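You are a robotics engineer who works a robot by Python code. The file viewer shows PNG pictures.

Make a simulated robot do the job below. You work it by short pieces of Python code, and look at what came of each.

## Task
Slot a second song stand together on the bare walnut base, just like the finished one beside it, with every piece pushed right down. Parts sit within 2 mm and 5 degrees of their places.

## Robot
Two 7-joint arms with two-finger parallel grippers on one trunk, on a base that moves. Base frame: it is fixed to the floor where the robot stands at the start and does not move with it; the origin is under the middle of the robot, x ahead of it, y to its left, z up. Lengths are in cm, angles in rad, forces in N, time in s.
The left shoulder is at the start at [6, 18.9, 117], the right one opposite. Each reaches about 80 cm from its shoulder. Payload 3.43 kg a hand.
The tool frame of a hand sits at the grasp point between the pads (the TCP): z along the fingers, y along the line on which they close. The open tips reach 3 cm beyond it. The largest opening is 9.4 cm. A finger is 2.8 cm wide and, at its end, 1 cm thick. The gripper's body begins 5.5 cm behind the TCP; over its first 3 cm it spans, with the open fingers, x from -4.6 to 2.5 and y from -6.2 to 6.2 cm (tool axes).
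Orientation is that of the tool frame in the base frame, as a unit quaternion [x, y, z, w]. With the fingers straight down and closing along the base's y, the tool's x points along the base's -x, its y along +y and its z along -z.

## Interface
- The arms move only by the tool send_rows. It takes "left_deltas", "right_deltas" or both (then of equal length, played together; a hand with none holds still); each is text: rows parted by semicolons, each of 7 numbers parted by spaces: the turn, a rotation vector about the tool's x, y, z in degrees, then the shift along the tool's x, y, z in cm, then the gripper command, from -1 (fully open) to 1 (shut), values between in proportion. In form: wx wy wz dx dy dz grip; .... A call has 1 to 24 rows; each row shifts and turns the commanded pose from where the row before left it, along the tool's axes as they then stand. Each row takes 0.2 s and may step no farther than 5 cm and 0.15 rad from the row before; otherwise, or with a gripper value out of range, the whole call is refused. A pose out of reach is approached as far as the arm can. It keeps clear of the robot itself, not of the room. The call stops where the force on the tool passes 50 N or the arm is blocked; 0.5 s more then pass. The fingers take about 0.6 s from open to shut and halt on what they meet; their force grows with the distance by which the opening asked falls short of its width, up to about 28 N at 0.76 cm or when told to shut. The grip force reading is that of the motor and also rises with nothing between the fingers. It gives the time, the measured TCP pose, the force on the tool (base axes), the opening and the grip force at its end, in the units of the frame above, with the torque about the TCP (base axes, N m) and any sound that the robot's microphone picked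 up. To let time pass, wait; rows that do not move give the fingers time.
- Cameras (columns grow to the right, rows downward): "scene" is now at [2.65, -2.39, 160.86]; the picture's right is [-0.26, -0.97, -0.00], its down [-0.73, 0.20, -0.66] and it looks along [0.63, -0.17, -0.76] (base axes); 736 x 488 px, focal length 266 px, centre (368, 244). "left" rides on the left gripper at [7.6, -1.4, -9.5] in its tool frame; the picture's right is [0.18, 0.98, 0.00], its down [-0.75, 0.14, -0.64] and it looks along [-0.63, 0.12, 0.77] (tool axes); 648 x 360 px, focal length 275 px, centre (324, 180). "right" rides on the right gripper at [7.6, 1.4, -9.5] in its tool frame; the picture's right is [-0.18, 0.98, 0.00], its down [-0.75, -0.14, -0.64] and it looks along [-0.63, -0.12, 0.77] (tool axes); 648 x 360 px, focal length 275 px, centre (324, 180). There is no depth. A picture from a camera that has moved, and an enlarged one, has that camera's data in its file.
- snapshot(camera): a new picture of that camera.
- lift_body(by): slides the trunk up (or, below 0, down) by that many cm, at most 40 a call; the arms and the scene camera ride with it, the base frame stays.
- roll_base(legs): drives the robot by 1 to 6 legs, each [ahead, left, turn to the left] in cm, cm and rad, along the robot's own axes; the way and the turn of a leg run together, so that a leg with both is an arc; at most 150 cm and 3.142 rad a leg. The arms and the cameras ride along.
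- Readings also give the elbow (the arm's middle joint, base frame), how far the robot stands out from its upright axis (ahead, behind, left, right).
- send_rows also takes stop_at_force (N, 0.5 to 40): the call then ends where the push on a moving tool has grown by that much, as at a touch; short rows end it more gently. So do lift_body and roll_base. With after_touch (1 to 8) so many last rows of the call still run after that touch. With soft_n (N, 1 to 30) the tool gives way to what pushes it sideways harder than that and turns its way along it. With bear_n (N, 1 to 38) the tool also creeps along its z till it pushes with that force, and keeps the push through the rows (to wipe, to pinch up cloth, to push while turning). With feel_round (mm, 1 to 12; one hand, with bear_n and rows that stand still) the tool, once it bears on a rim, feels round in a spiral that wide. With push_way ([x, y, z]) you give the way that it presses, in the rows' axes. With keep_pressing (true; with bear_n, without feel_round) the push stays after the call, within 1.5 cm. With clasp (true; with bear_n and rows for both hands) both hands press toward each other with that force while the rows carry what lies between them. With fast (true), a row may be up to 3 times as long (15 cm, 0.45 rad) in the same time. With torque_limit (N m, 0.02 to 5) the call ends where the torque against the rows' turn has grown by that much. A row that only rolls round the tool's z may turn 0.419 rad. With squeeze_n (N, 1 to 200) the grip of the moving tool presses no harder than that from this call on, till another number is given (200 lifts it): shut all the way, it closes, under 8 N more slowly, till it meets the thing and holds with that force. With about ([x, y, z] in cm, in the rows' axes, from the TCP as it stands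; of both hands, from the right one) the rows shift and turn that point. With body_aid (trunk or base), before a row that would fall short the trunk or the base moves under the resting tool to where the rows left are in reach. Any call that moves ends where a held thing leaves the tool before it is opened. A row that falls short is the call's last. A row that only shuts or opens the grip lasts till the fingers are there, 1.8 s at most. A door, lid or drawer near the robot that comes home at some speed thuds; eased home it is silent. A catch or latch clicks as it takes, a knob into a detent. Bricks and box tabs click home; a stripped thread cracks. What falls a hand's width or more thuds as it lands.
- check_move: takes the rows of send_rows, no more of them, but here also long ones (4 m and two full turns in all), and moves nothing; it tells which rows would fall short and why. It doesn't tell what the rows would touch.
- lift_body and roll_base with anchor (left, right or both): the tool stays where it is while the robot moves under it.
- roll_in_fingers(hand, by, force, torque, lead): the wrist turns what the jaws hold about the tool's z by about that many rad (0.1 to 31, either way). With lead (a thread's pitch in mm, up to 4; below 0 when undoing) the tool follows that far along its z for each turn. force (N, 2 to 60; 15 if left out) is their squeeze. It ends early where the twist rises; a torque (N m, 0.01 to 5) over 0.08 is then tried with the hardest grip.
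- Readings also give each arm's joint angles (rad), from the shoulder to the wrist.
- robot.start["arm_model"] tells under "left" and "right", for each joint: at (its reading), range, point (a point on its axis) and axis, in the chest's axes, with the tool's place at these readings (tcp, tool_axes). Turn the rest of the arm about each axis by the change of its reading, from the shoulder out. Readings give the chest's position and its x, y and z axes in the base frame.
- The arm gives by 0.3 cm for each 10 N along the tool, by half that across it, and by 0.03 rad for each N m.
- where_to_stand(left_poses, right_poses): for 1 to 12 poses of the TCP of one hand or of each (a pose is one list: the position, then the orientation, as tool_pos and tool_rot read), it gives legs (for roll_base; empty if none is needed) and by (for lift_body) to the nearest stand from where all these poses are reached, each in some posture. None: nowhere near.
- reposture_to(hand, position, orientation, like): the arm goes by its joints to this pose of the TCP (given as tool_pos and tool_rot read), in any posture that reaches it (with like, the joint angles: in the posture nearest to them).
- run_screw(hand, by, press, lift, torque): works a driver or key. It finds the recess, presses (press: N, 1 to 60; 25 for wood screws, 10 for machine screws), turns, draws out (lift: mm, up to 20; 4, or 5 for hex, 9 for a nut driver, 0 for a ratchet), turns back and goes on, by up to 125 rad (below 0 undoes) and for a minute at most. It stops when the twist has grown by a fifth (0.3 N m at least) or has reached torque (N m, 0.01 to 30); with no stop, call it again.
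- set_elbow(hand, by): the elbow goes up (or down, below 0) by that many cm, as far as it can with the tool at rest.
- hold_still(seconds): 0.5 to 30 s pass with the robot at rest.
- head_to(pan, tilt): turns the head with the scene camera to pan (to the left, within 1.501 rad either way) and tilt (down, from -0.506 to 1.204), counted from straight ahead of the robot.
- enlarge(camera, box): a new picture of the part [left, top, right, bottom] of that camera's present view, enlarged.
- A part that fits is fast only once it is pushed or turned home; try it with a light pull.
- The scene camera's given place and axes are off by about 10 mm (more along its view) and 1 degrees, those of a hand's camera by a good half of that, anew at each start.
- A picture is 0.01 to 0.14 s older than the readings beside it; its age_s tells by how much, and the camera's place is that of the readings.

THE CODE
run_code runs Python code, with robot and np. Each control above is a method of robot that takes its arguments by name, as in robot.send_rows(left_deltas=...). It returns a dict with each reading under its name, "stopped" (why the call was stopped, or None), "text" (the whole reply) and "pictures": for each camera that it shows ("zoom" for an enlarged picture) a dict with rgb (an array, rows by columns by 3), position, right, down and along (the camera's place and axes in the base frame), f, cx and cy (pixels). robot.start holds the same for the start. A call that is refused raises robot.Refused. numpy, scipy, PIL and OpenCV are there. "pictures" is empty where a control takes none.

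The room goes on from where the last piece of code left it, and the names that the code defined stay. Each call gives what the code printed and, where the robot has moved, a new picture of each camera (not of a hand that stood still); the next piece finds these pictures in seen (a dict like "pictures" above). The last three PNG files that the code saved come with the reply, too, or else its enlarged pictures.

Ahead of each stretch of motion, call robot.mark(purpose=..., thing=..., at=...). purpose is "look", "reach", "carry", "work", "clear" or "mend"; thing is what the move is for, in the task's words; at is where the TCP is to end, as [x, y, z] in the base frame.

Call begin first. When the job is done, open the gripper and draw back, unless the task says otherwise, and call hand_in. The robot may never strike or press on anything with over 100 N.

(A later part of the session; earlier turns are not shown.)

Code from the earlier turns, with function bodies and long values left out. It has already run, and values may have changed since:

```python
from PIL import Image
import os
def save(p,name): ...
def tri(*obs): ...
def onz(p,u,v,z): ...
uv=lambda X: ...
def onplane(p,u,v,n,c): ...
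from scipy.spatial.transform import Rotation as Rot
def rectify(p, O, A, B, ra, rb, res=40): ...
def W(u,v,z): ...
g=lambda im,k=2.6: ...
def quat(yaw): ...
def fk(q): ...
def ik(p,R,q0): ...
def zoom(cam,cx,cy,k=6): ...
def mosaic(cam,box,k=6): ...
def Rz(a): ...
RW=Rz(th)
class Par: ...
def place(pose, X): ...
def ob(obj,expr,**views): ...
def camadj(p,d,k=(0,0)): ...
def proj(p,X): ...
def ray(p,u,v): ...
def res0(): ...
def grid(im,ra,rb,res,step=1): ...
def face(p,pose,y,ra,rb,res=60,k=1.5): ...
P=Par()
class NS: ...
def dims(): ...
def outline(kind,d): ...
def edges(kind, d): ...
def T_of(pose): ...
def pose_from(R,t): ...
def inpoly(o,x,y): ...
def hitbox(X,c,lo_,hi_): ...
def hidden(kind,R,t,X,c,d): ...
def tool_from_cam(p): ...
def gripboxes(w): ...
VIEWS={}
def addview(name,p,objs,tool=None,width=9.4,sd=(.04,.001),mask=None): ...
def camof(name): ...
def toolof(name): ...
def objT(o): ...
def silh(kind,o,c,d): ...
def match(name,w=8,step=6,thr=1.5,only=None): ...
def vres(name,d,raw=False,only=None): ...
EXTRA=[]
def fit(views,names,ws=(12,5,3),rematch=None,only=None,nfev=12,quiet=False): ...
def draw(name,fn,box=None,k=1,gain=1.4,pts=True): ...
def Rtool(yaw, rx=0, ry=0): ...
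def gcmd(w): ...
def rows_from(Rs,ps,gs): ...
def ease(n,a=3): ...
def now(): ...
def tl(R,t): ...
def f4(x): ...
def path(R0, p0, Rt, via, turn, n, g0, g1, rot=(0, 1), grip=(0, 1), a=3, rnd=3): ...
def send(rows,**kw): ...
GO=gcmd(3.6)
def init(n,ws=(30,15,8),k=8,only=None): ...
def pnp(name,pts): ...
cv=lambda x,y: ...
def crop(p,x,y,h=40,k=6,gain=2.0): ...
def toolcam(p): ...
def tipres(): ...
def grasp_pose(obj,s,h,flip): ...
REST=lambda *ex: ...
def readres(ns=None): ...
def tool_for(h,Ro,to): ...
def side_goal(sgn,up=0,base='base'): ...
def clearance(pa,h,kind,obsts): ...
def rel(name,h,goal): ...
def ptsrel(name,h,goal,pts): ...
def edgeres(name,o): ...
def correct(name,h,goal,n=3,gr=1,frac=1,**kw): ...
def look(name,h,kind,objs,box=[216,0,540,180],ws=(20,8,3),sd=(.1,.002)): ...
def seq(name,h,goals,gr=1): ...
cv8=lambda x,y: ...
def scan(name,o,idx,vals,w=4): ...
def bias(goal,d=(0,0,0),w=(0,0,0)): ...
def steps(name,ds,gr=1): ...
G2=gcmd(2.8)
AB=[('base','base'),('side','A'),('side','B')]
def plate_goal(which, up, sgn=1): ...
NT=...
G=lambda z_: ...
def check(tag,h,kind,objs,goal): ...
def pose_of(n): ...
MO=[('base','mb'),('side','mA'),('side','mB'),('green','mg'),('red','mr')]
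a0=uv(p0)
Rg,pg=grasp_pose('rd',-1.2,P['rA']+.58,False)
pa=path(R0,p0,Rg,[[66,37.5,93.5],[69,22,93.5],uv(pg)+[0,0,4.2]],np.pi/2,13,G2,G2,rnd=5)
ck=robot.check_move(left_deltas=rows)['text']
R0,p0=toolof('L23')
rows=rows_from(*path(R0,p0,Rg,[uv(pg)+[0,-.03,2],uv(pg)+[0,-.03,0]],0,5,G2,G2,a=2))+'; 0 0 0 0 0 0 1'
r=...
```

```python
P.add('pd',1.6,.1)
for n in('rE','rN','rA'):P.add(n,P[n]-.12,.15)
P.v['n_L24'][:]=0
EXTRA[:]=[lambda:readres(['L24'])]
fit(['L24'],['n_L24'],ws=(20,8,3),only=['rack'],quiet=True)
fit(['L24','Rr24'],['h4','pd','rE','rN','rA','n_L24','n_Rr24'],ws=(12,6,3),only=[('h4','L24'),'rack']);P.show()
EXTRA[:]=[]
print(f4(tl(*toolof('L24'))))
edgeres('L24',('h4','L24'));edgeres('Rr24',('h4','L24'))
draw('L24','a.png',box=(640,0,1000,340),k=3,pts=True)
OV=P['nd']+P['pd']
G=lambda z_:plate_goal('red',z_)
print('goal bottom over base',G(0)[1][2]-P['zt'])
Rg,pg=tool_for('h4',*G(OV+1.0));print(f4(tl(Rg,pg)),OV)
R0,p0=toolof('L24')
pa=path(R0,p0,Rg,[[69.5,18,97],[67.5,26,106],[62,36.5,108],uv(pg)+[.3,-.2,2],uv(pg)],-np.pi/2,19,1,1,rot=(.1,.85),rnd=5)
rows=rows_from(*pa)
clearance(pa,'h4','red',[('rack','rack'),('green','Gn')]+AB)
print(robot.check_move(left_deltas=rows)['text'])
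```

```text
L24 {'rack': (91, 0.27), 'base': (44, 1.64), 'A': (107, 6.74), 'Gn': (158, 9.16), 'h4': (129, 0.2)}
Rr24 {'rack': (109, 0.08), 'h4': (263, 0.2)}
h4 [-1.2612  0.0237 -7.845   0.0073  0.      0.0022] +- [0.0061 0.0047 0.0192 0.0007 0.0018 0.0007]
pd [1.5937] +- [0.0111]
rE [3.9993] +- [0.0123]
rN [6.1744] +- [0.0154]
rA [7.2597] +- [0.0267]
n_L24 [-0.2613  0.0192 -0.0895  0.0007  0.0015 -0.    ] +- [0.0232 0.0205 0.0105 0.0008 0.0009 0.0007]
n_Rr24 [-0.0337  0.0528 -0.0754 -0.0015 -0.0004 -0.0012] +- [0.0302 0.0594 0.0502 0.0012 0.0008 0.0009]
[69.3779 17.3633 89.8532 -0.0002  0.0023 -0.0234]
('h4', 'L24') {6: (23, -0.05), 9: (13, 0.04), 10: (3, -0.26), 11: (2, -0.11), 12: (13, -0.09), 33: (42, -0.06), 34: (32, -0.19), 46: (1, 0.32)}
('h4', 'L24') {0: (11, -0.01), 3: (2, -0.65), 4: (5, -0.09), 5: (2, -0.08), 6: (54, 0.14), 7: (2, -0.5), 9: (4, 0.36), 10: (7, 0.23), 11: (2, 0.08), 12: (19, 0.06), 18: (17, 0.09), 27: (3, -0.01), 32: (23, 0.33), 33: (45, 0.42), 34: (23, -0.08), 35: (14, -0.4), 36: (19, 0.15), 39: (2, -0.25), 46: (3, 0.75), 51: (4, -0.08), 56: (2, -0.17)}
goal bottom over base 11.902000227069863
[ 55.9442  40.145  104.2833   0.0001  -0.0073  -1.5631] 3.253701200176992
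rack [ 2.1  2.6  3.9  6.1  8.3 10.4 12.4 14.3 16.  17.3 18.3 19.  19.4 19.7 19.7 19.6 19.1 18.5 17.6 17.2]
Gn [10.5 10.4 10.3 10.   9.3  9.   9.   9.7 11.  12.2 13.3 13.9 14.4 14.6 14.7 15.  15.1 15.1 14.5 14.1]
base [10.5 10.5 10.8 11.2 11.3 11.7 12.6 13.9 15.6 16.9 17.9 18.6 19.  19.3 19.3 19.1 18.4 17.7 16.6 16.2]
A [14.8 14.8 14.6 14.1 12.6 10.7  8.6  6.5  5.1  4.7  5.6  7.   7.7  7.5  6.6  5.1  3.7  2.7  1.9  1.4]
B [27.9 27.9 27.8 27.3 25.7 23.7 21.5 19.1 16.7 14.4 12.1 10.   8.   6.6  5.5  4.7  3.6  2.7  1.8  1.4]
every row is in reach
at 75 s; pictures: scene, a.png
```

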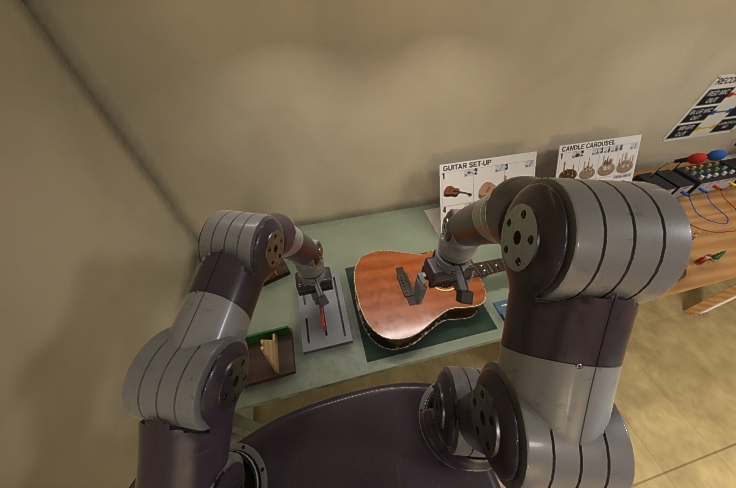

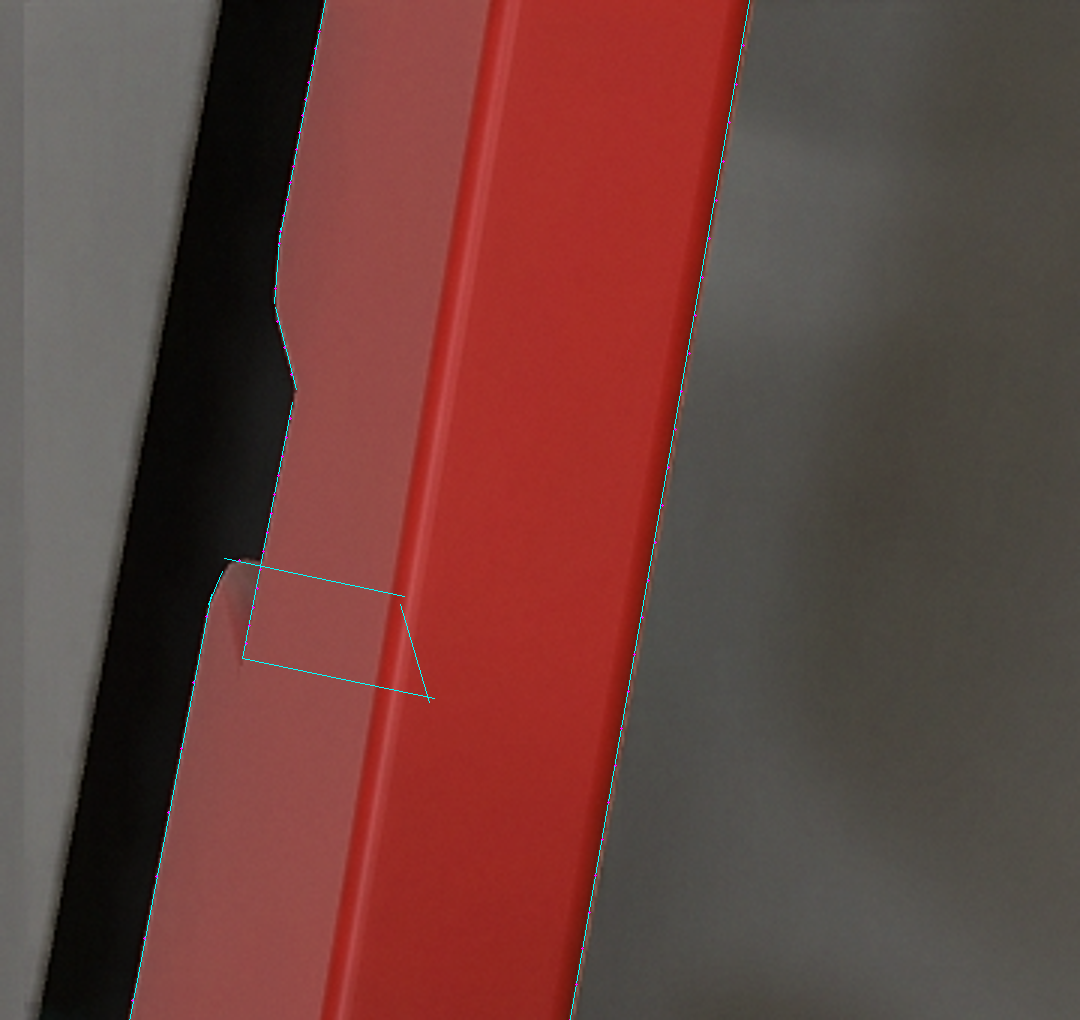

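```python
r=send(rows)
ABG=AB+[('green','Gn')]
look('L25','h4','red',ABG,box=[108,0,540,240],ws=(30,15,6,3))
S=zoom('scene',232,358);S['cam']='scene'
addview('S25',S,ABG+[('red',('h4','L25'))],tool=toolof('L25'),width=.6,sd=(.1,.002))
init('S25',only=[o for _,o in ABG],ws=(12,6,3))
print(f4(rel('L25','h4',G(0))));print(f4(ptsrel('L25','h4',G(0),NT)))
draw('L25','a.png',k=.7);draw('S25','b.png',k=2.5,pts=False)
```

```text
stopped None | t 79.5 | F(uvz) [-0.56  0.08 -0.4 ] | M [0.01 0.02 0.02] | grip 0.5 28.2
 read [ 55.8489  40.2193 104.54    -0.0044  -0.009   -1.5595] q [0.199, 0.016, 0.375, 2.203, 0.01, 0.538, -1.761]
  left joints allow a turn about the tool's z of: [1.222, -4.712]
L25 {'base': (49, 1.79), 'A': (52, 0.45), 'B': (108, 0.14), 'Gn': (135, 0.21), 'h4': (126, 0.54)} tool [ 55.7432  40.3243 104.4522  -0.004   -0.0093  -1.5559]
[-0.1762  0.1468  4.4281 -0.0042 -0.002   0.0071]
[[-0.2229  0.1461  4.4004]
 [-0.1295  0.1475  4.4557]]
at 80 s; pictures: scene, left, a.png, b.png
```

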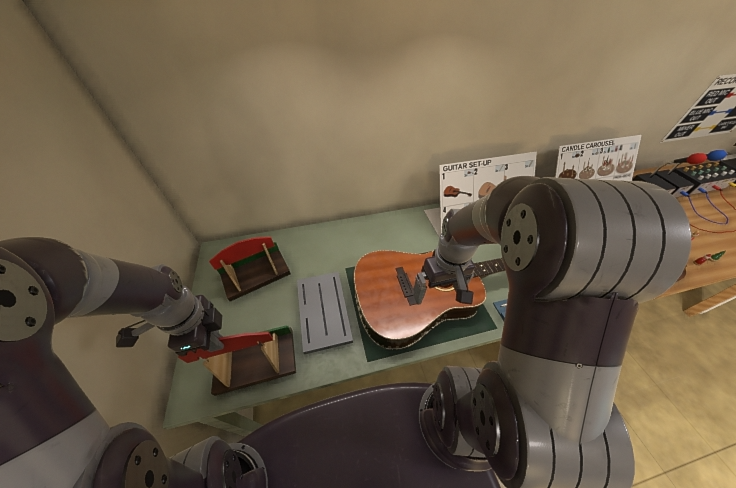

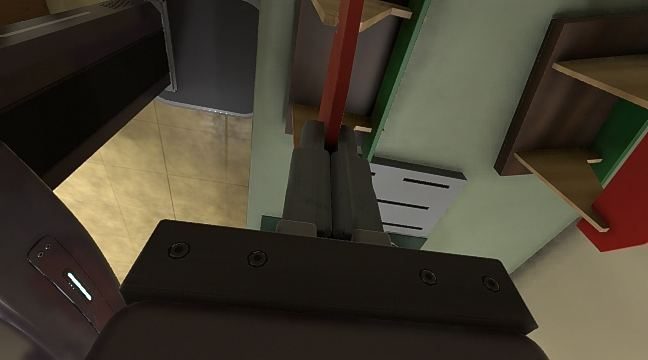

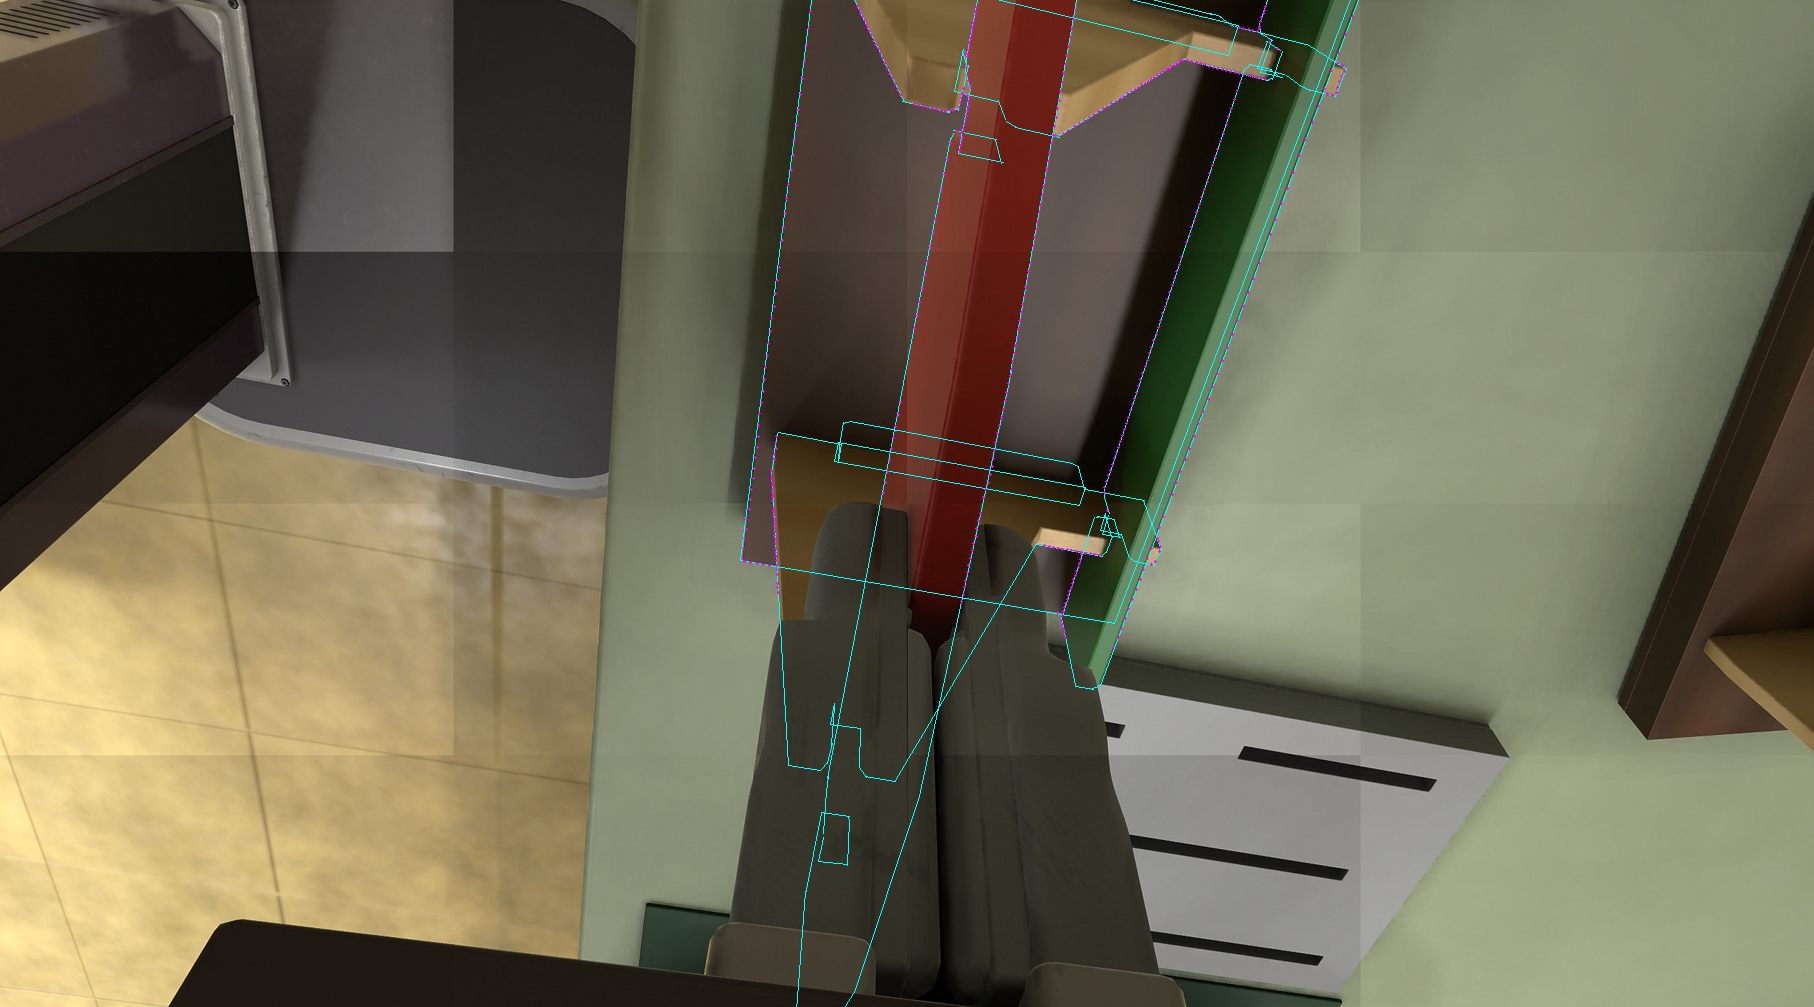

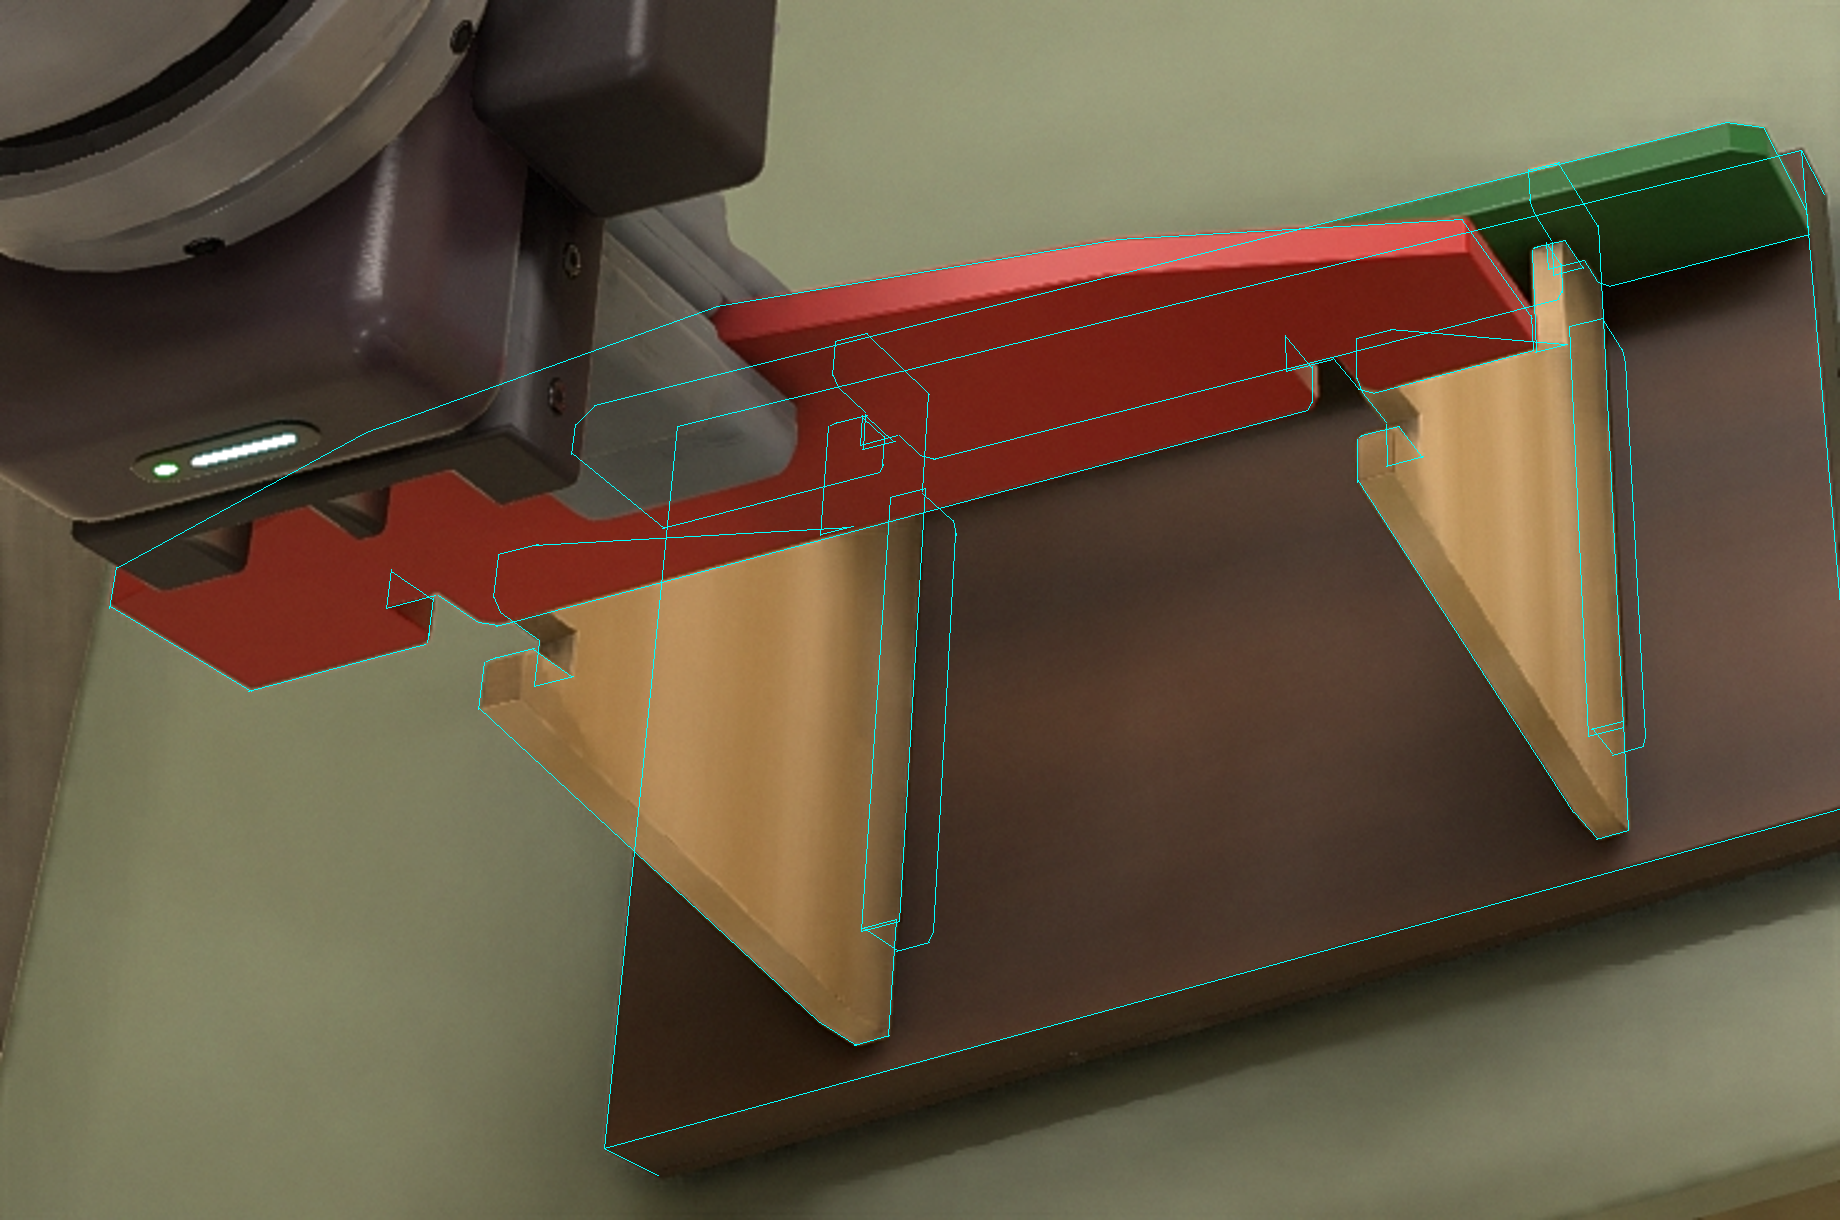

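```python
rows=seq('L25','h4',[bias(G(4.15),(-.08,.07,0),(-.002,0,.003))]+[bias(G(z_),(0,0,0),(0,0,.001)) for z_ in (3.85,3.55,3.3,3.05,2.75,2.3,1.8,1.25,.7,.25,-.1,-.4,-.7)])
r=send(rows,stop_at_force=10)
check('26','h4','red',ABG,G(0))
```

```text
stopped stopped in row 14 (left hand): the force on the tool changed by as much as was asked; the commanded pose now lies on the row's line, as far along as the tool got | t 82.8 | F(uvz) [-0.06  0.08  2.1 ] | M [0.08 0.02 0.  ] | grip 0.5 28.1
 read [ 56.0529  40.1975 100.1     -0.0027  -0.0098  -1.5685] q [0.195, 0.113, 0.457, 2.178, 0.009, 0.382, -1.765]
  left joints allow a turn about the tool's z of: [1.222, -4.712]
  stopped in row 14 (left hand): the force on the tool changed by as much as was asked; the commanded pose now lies on the row's line, as far along as the tool got
L26 {'base': (44, 1.39), 'A': (36, 0.52), 'B': (148, 0.47), 'Gn': (104, 0.17), 'h4': (109, 0.41)} tool [ 55.9672  40.1529 100.0448   0.0015  -0.0054  -1.5616]
[0.0103 0.0188 0.0134 0.0014 0.0019 0.0015]
[[0.0006 0.0187 0.0227]
 [0.0201 0.0189 0.0041]]
at 83 s; pictures: scene, left, a.png
```

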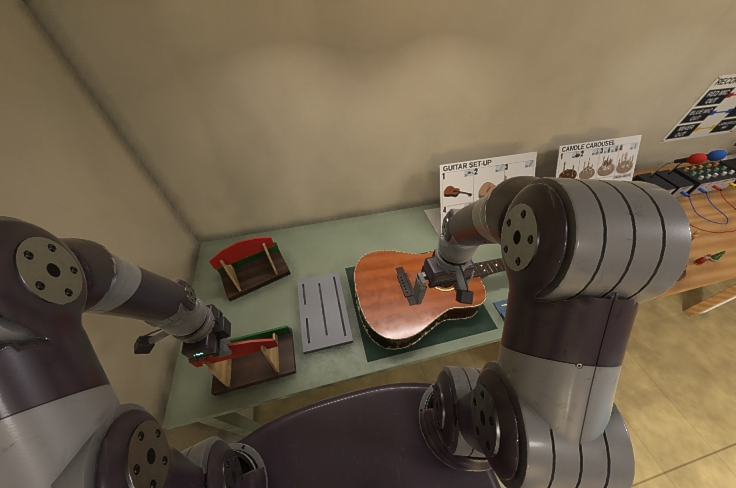

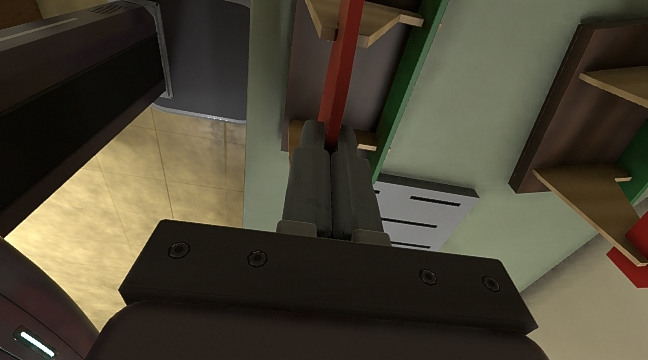

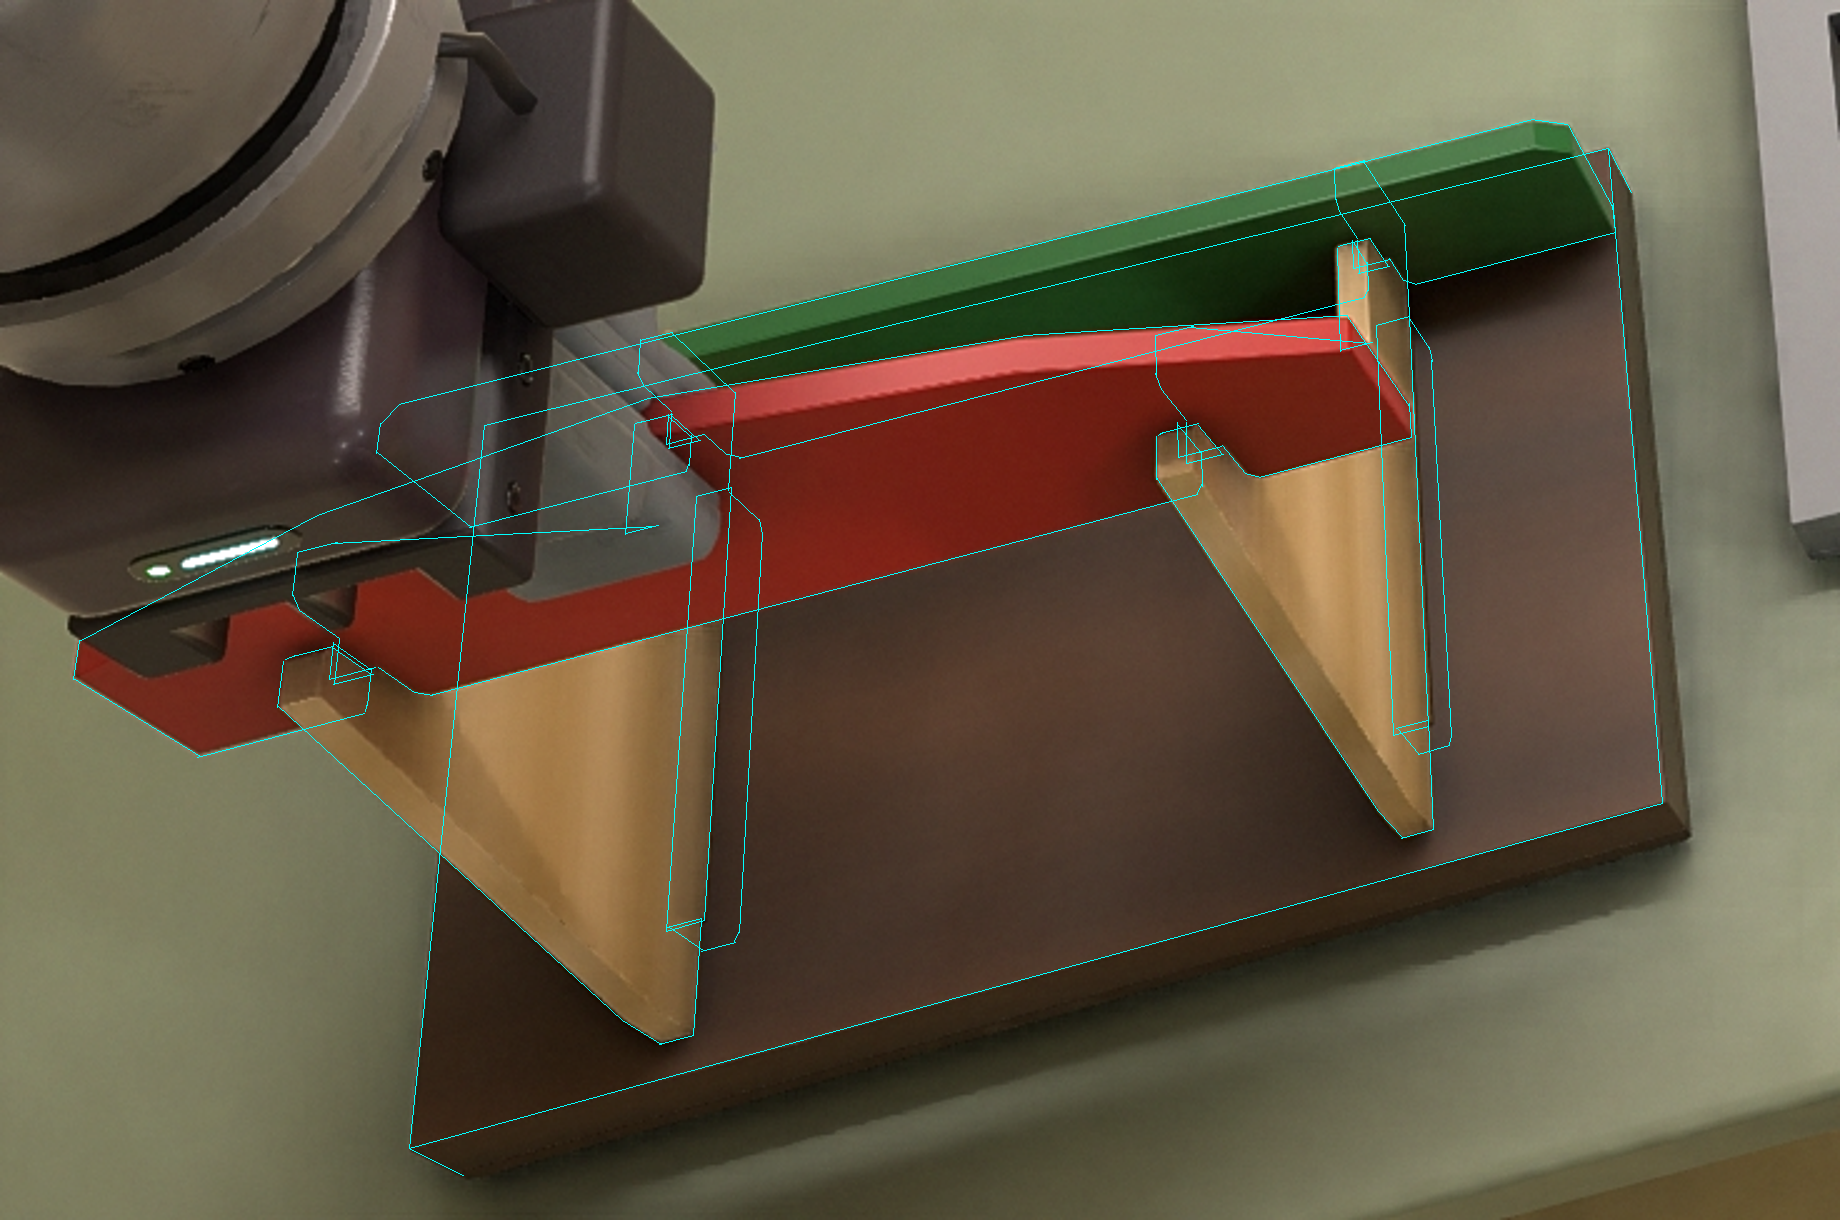

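```python
P.add('Rd',pose_from(*objT(('h4','L26'))),[.3,.3,.3,.03,.02,.02])
R0,p0=toolof('L26');a0=uv(p0)
end=a0+[2,5,13]
robot.mark(purpose='clear',thing='finished second song stand',at=list(W(*end)))
rows='0 0 0 0 0 0 %.3f; '%GO+rows_from(*path(R0,p0,R0,[a0+[0,0,6],end],0,9,GO,-1,rnd=2.5))
ck=robot.check_move(left_deltas=rows)['text'];print(ck)
if 'every row' in ck:
    r=send(rows)
    FIN=ABG+[('red','Rd')]
    look('L27',None,None,FIN,box=[216,0,432,240],ws=(30,15,6,3))
    S=mosaic('scene',[180,232,302,394])
    addview('S27',S,FIN,tool=toolof('L27'),width=9.4,sd=(.3,.003))
    init('S27',only=[o for _,o in FIN],ws=(12,6,3))
    for n in('A','B','Gn'):P.add(n,P[n],[.3,.3,.3,.03,.02,.02])
    fit(['L27','S27'],['A','B','Gn','Rd','n_L27','n_S27'],ws=(6,3))
    R,t=objT('base')
    goals=dict(A=side_goal(-1),B=side_goal(1),Gn=(R@Rz(np.pi/2),t+R@np.array([-P['nG'],0,.2])),Rd=(R@Rz(np.pi/2),t+R@np.array([-P['nR'],0,11.9])))
    for n,(Rg_,tg_) in goals.items():
        Ro,to=objT(n);print(n,'mm',10*RW.T@(to-tg_),'+-',10*P.err[n][:3],'deg',np.degrees(Rot.from_matrix(Ro@Rg_.T).magnitude()).round(2))
    Image.fromarray(g(S['rgb'],1.3)).resize((1104,1464),Image.BICUBIC).save('a.png');draw('L27','b.png',pts=False)
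```

```text
every row is in reach
stopped None | t 85.4 | F(uvz) [0.4 0.3 0.3] | M [-0.01  0.04 -0.01] | grip 9.39 0.0
 read [ 58.0703  45.0385 113.07    -0.0018  -0.0036  -1.5685] q [0.34, 0.002, 0.213, 2.026, 0.005, 0.897, -1.906]
  left joints allow a turn about the tool's z of: [1.047, -4.887]
L27 {'base': (120, 1.03), 'A': (125, 1.09), 'B': (115, 0.89), 'Gn': (178, 0.11), 'Rd': (277, 0.52)} tool [ 58.0477  45.1314 113.1039  -0.0043   0.0016  -1.5641]
L27 {'base': (120, 0.21), 'A': (130, 0.36), 'B': (114, 0.23), 'Gn': (180, 0.12), 'Rd': (294, 0.44)}
S27 {'base': (110, 0.14), 'A': (32, 0.14), 'B': (33, 0.18), 'Gn': (80, 0.25), 'Rd': (163, 0.13)}
A mm [ 0.56  0.01 -0.45] +- [0.11 0.14 0.25] deg 0.31
B mm [ 0.31  0.05 -0.31] +- [0.09 0.13 0.31] deg 0.24
Gn mm [ 0.4  -0.22  0.21] +- [0.08 0.13 0.29] deg 0.21
Rd mm [ 0.06 -0.02  0.11] +- [0.16 0.2  0.24] deg 0.15
at 85 s; pictures: scene, left, a.png, b.png
```

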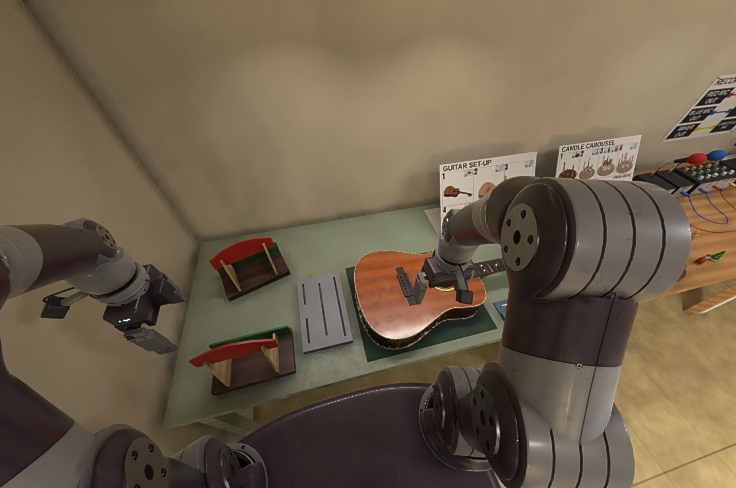

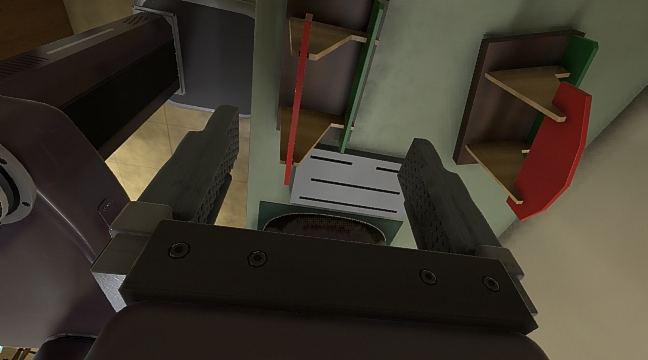

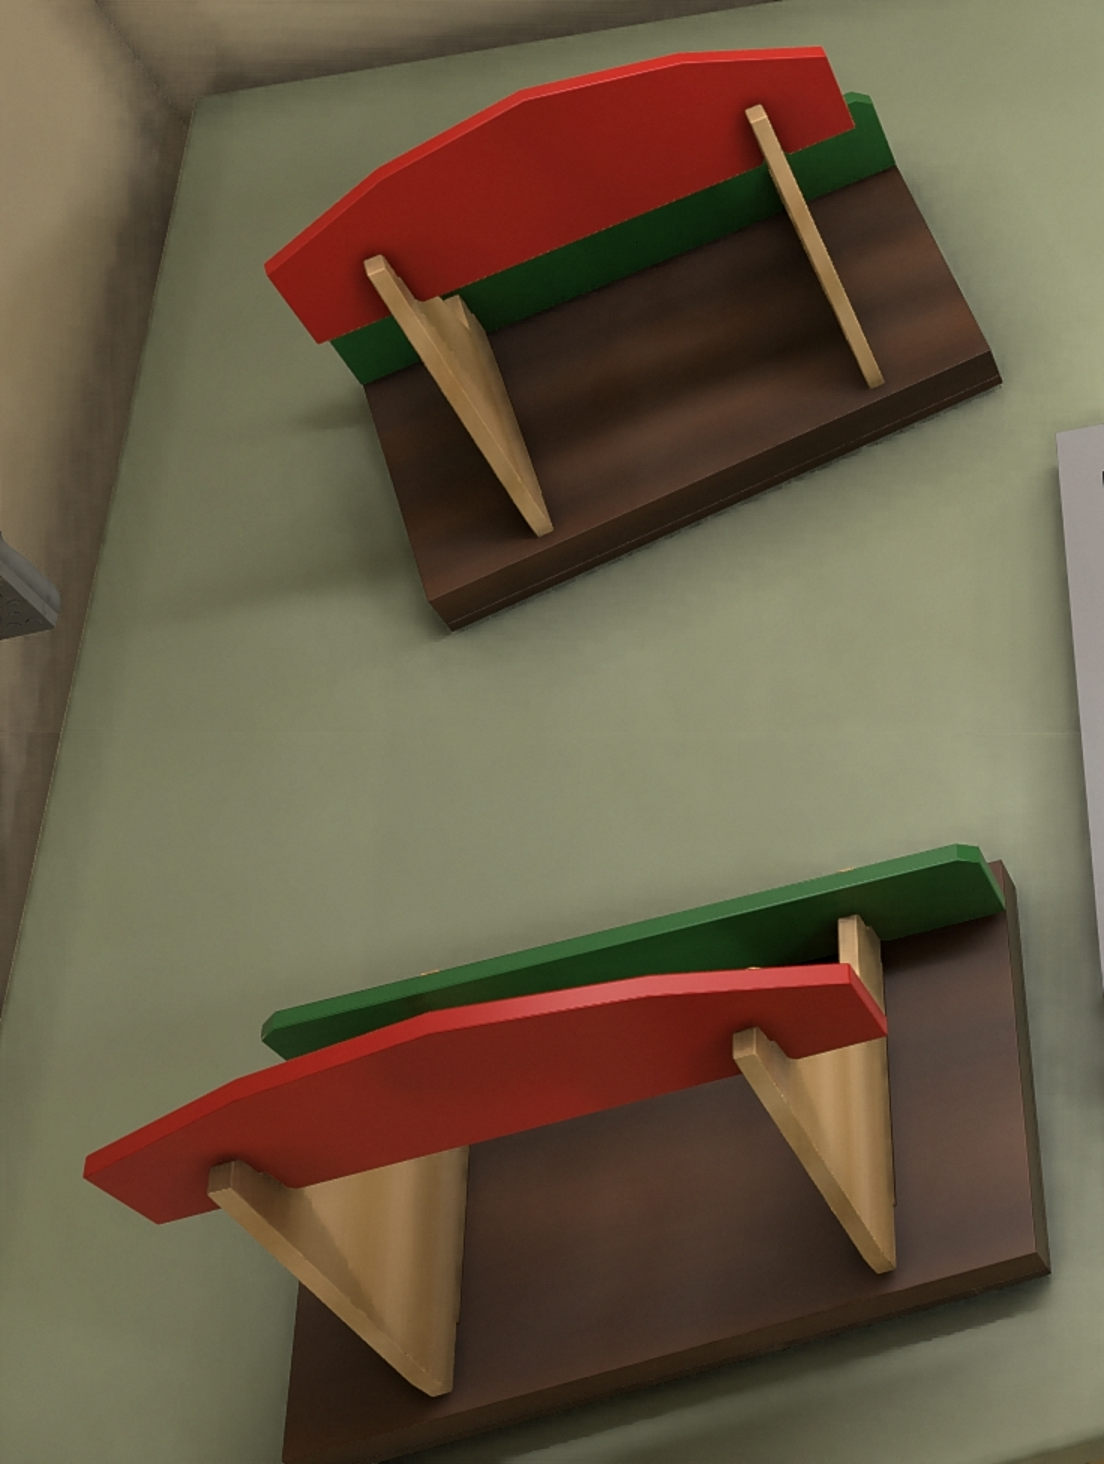

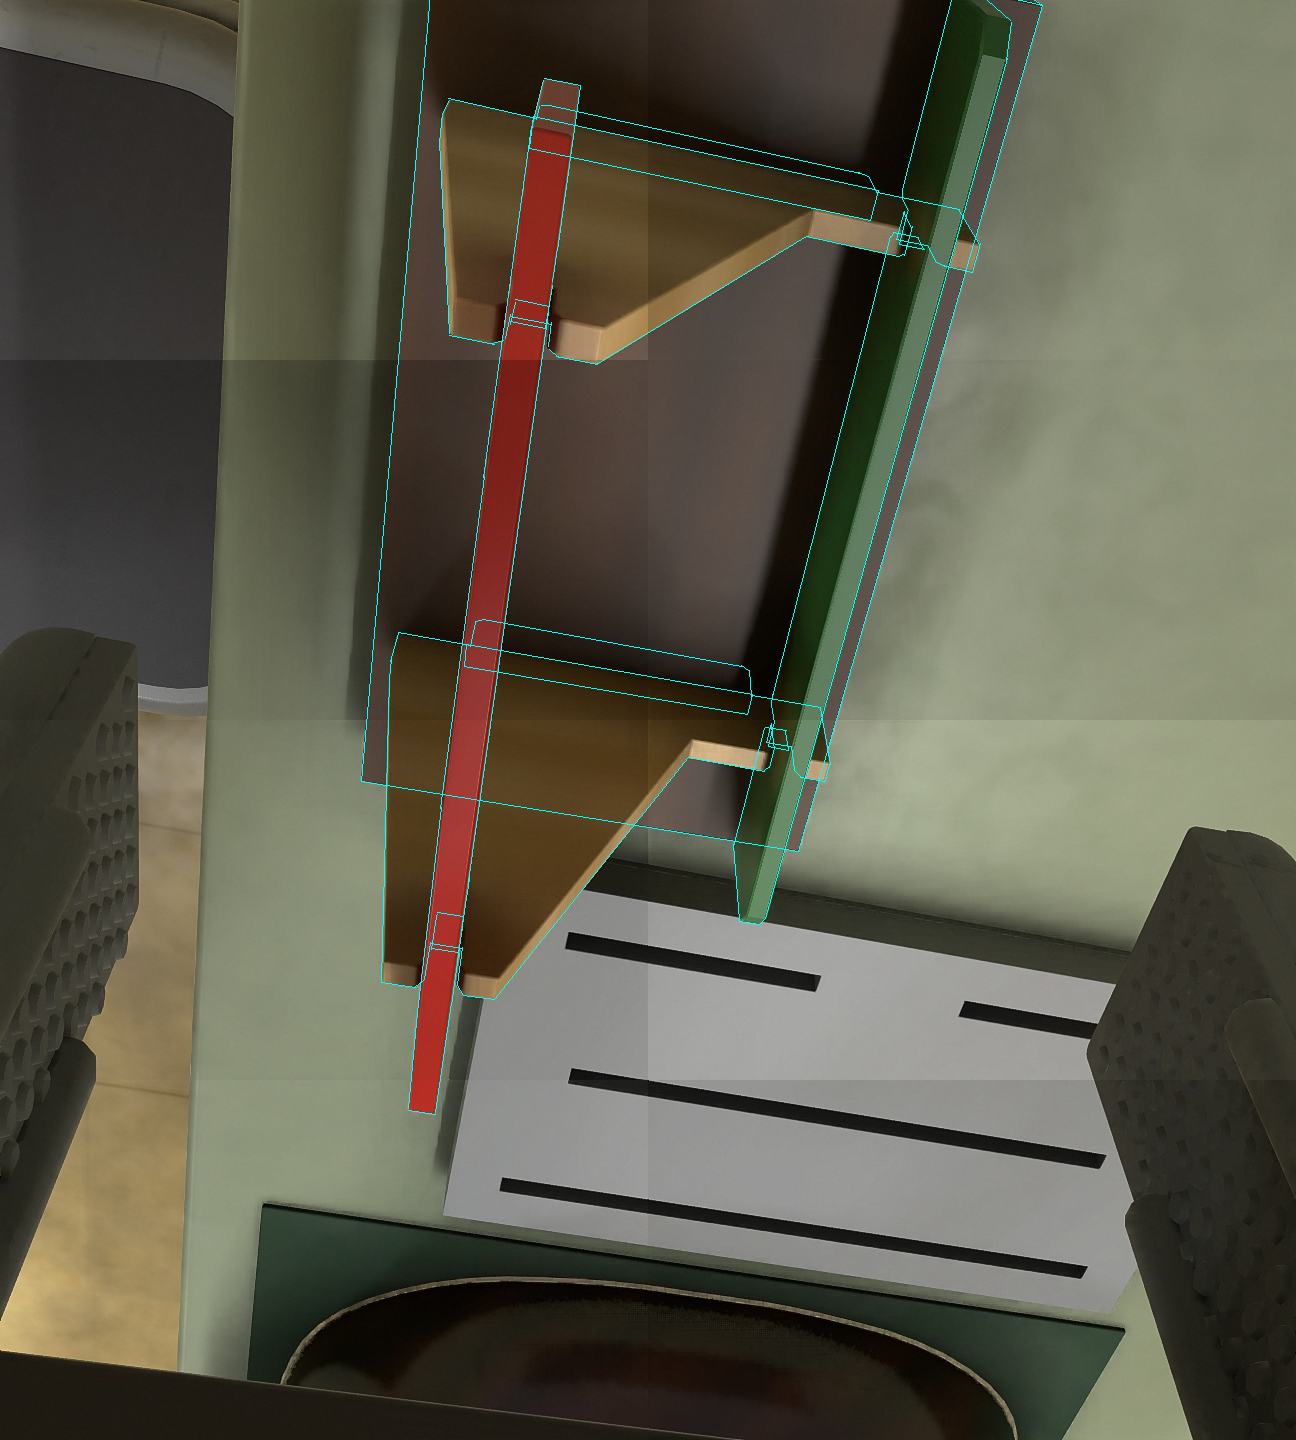

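Request:
hand_in()

```text
Handed in.
```

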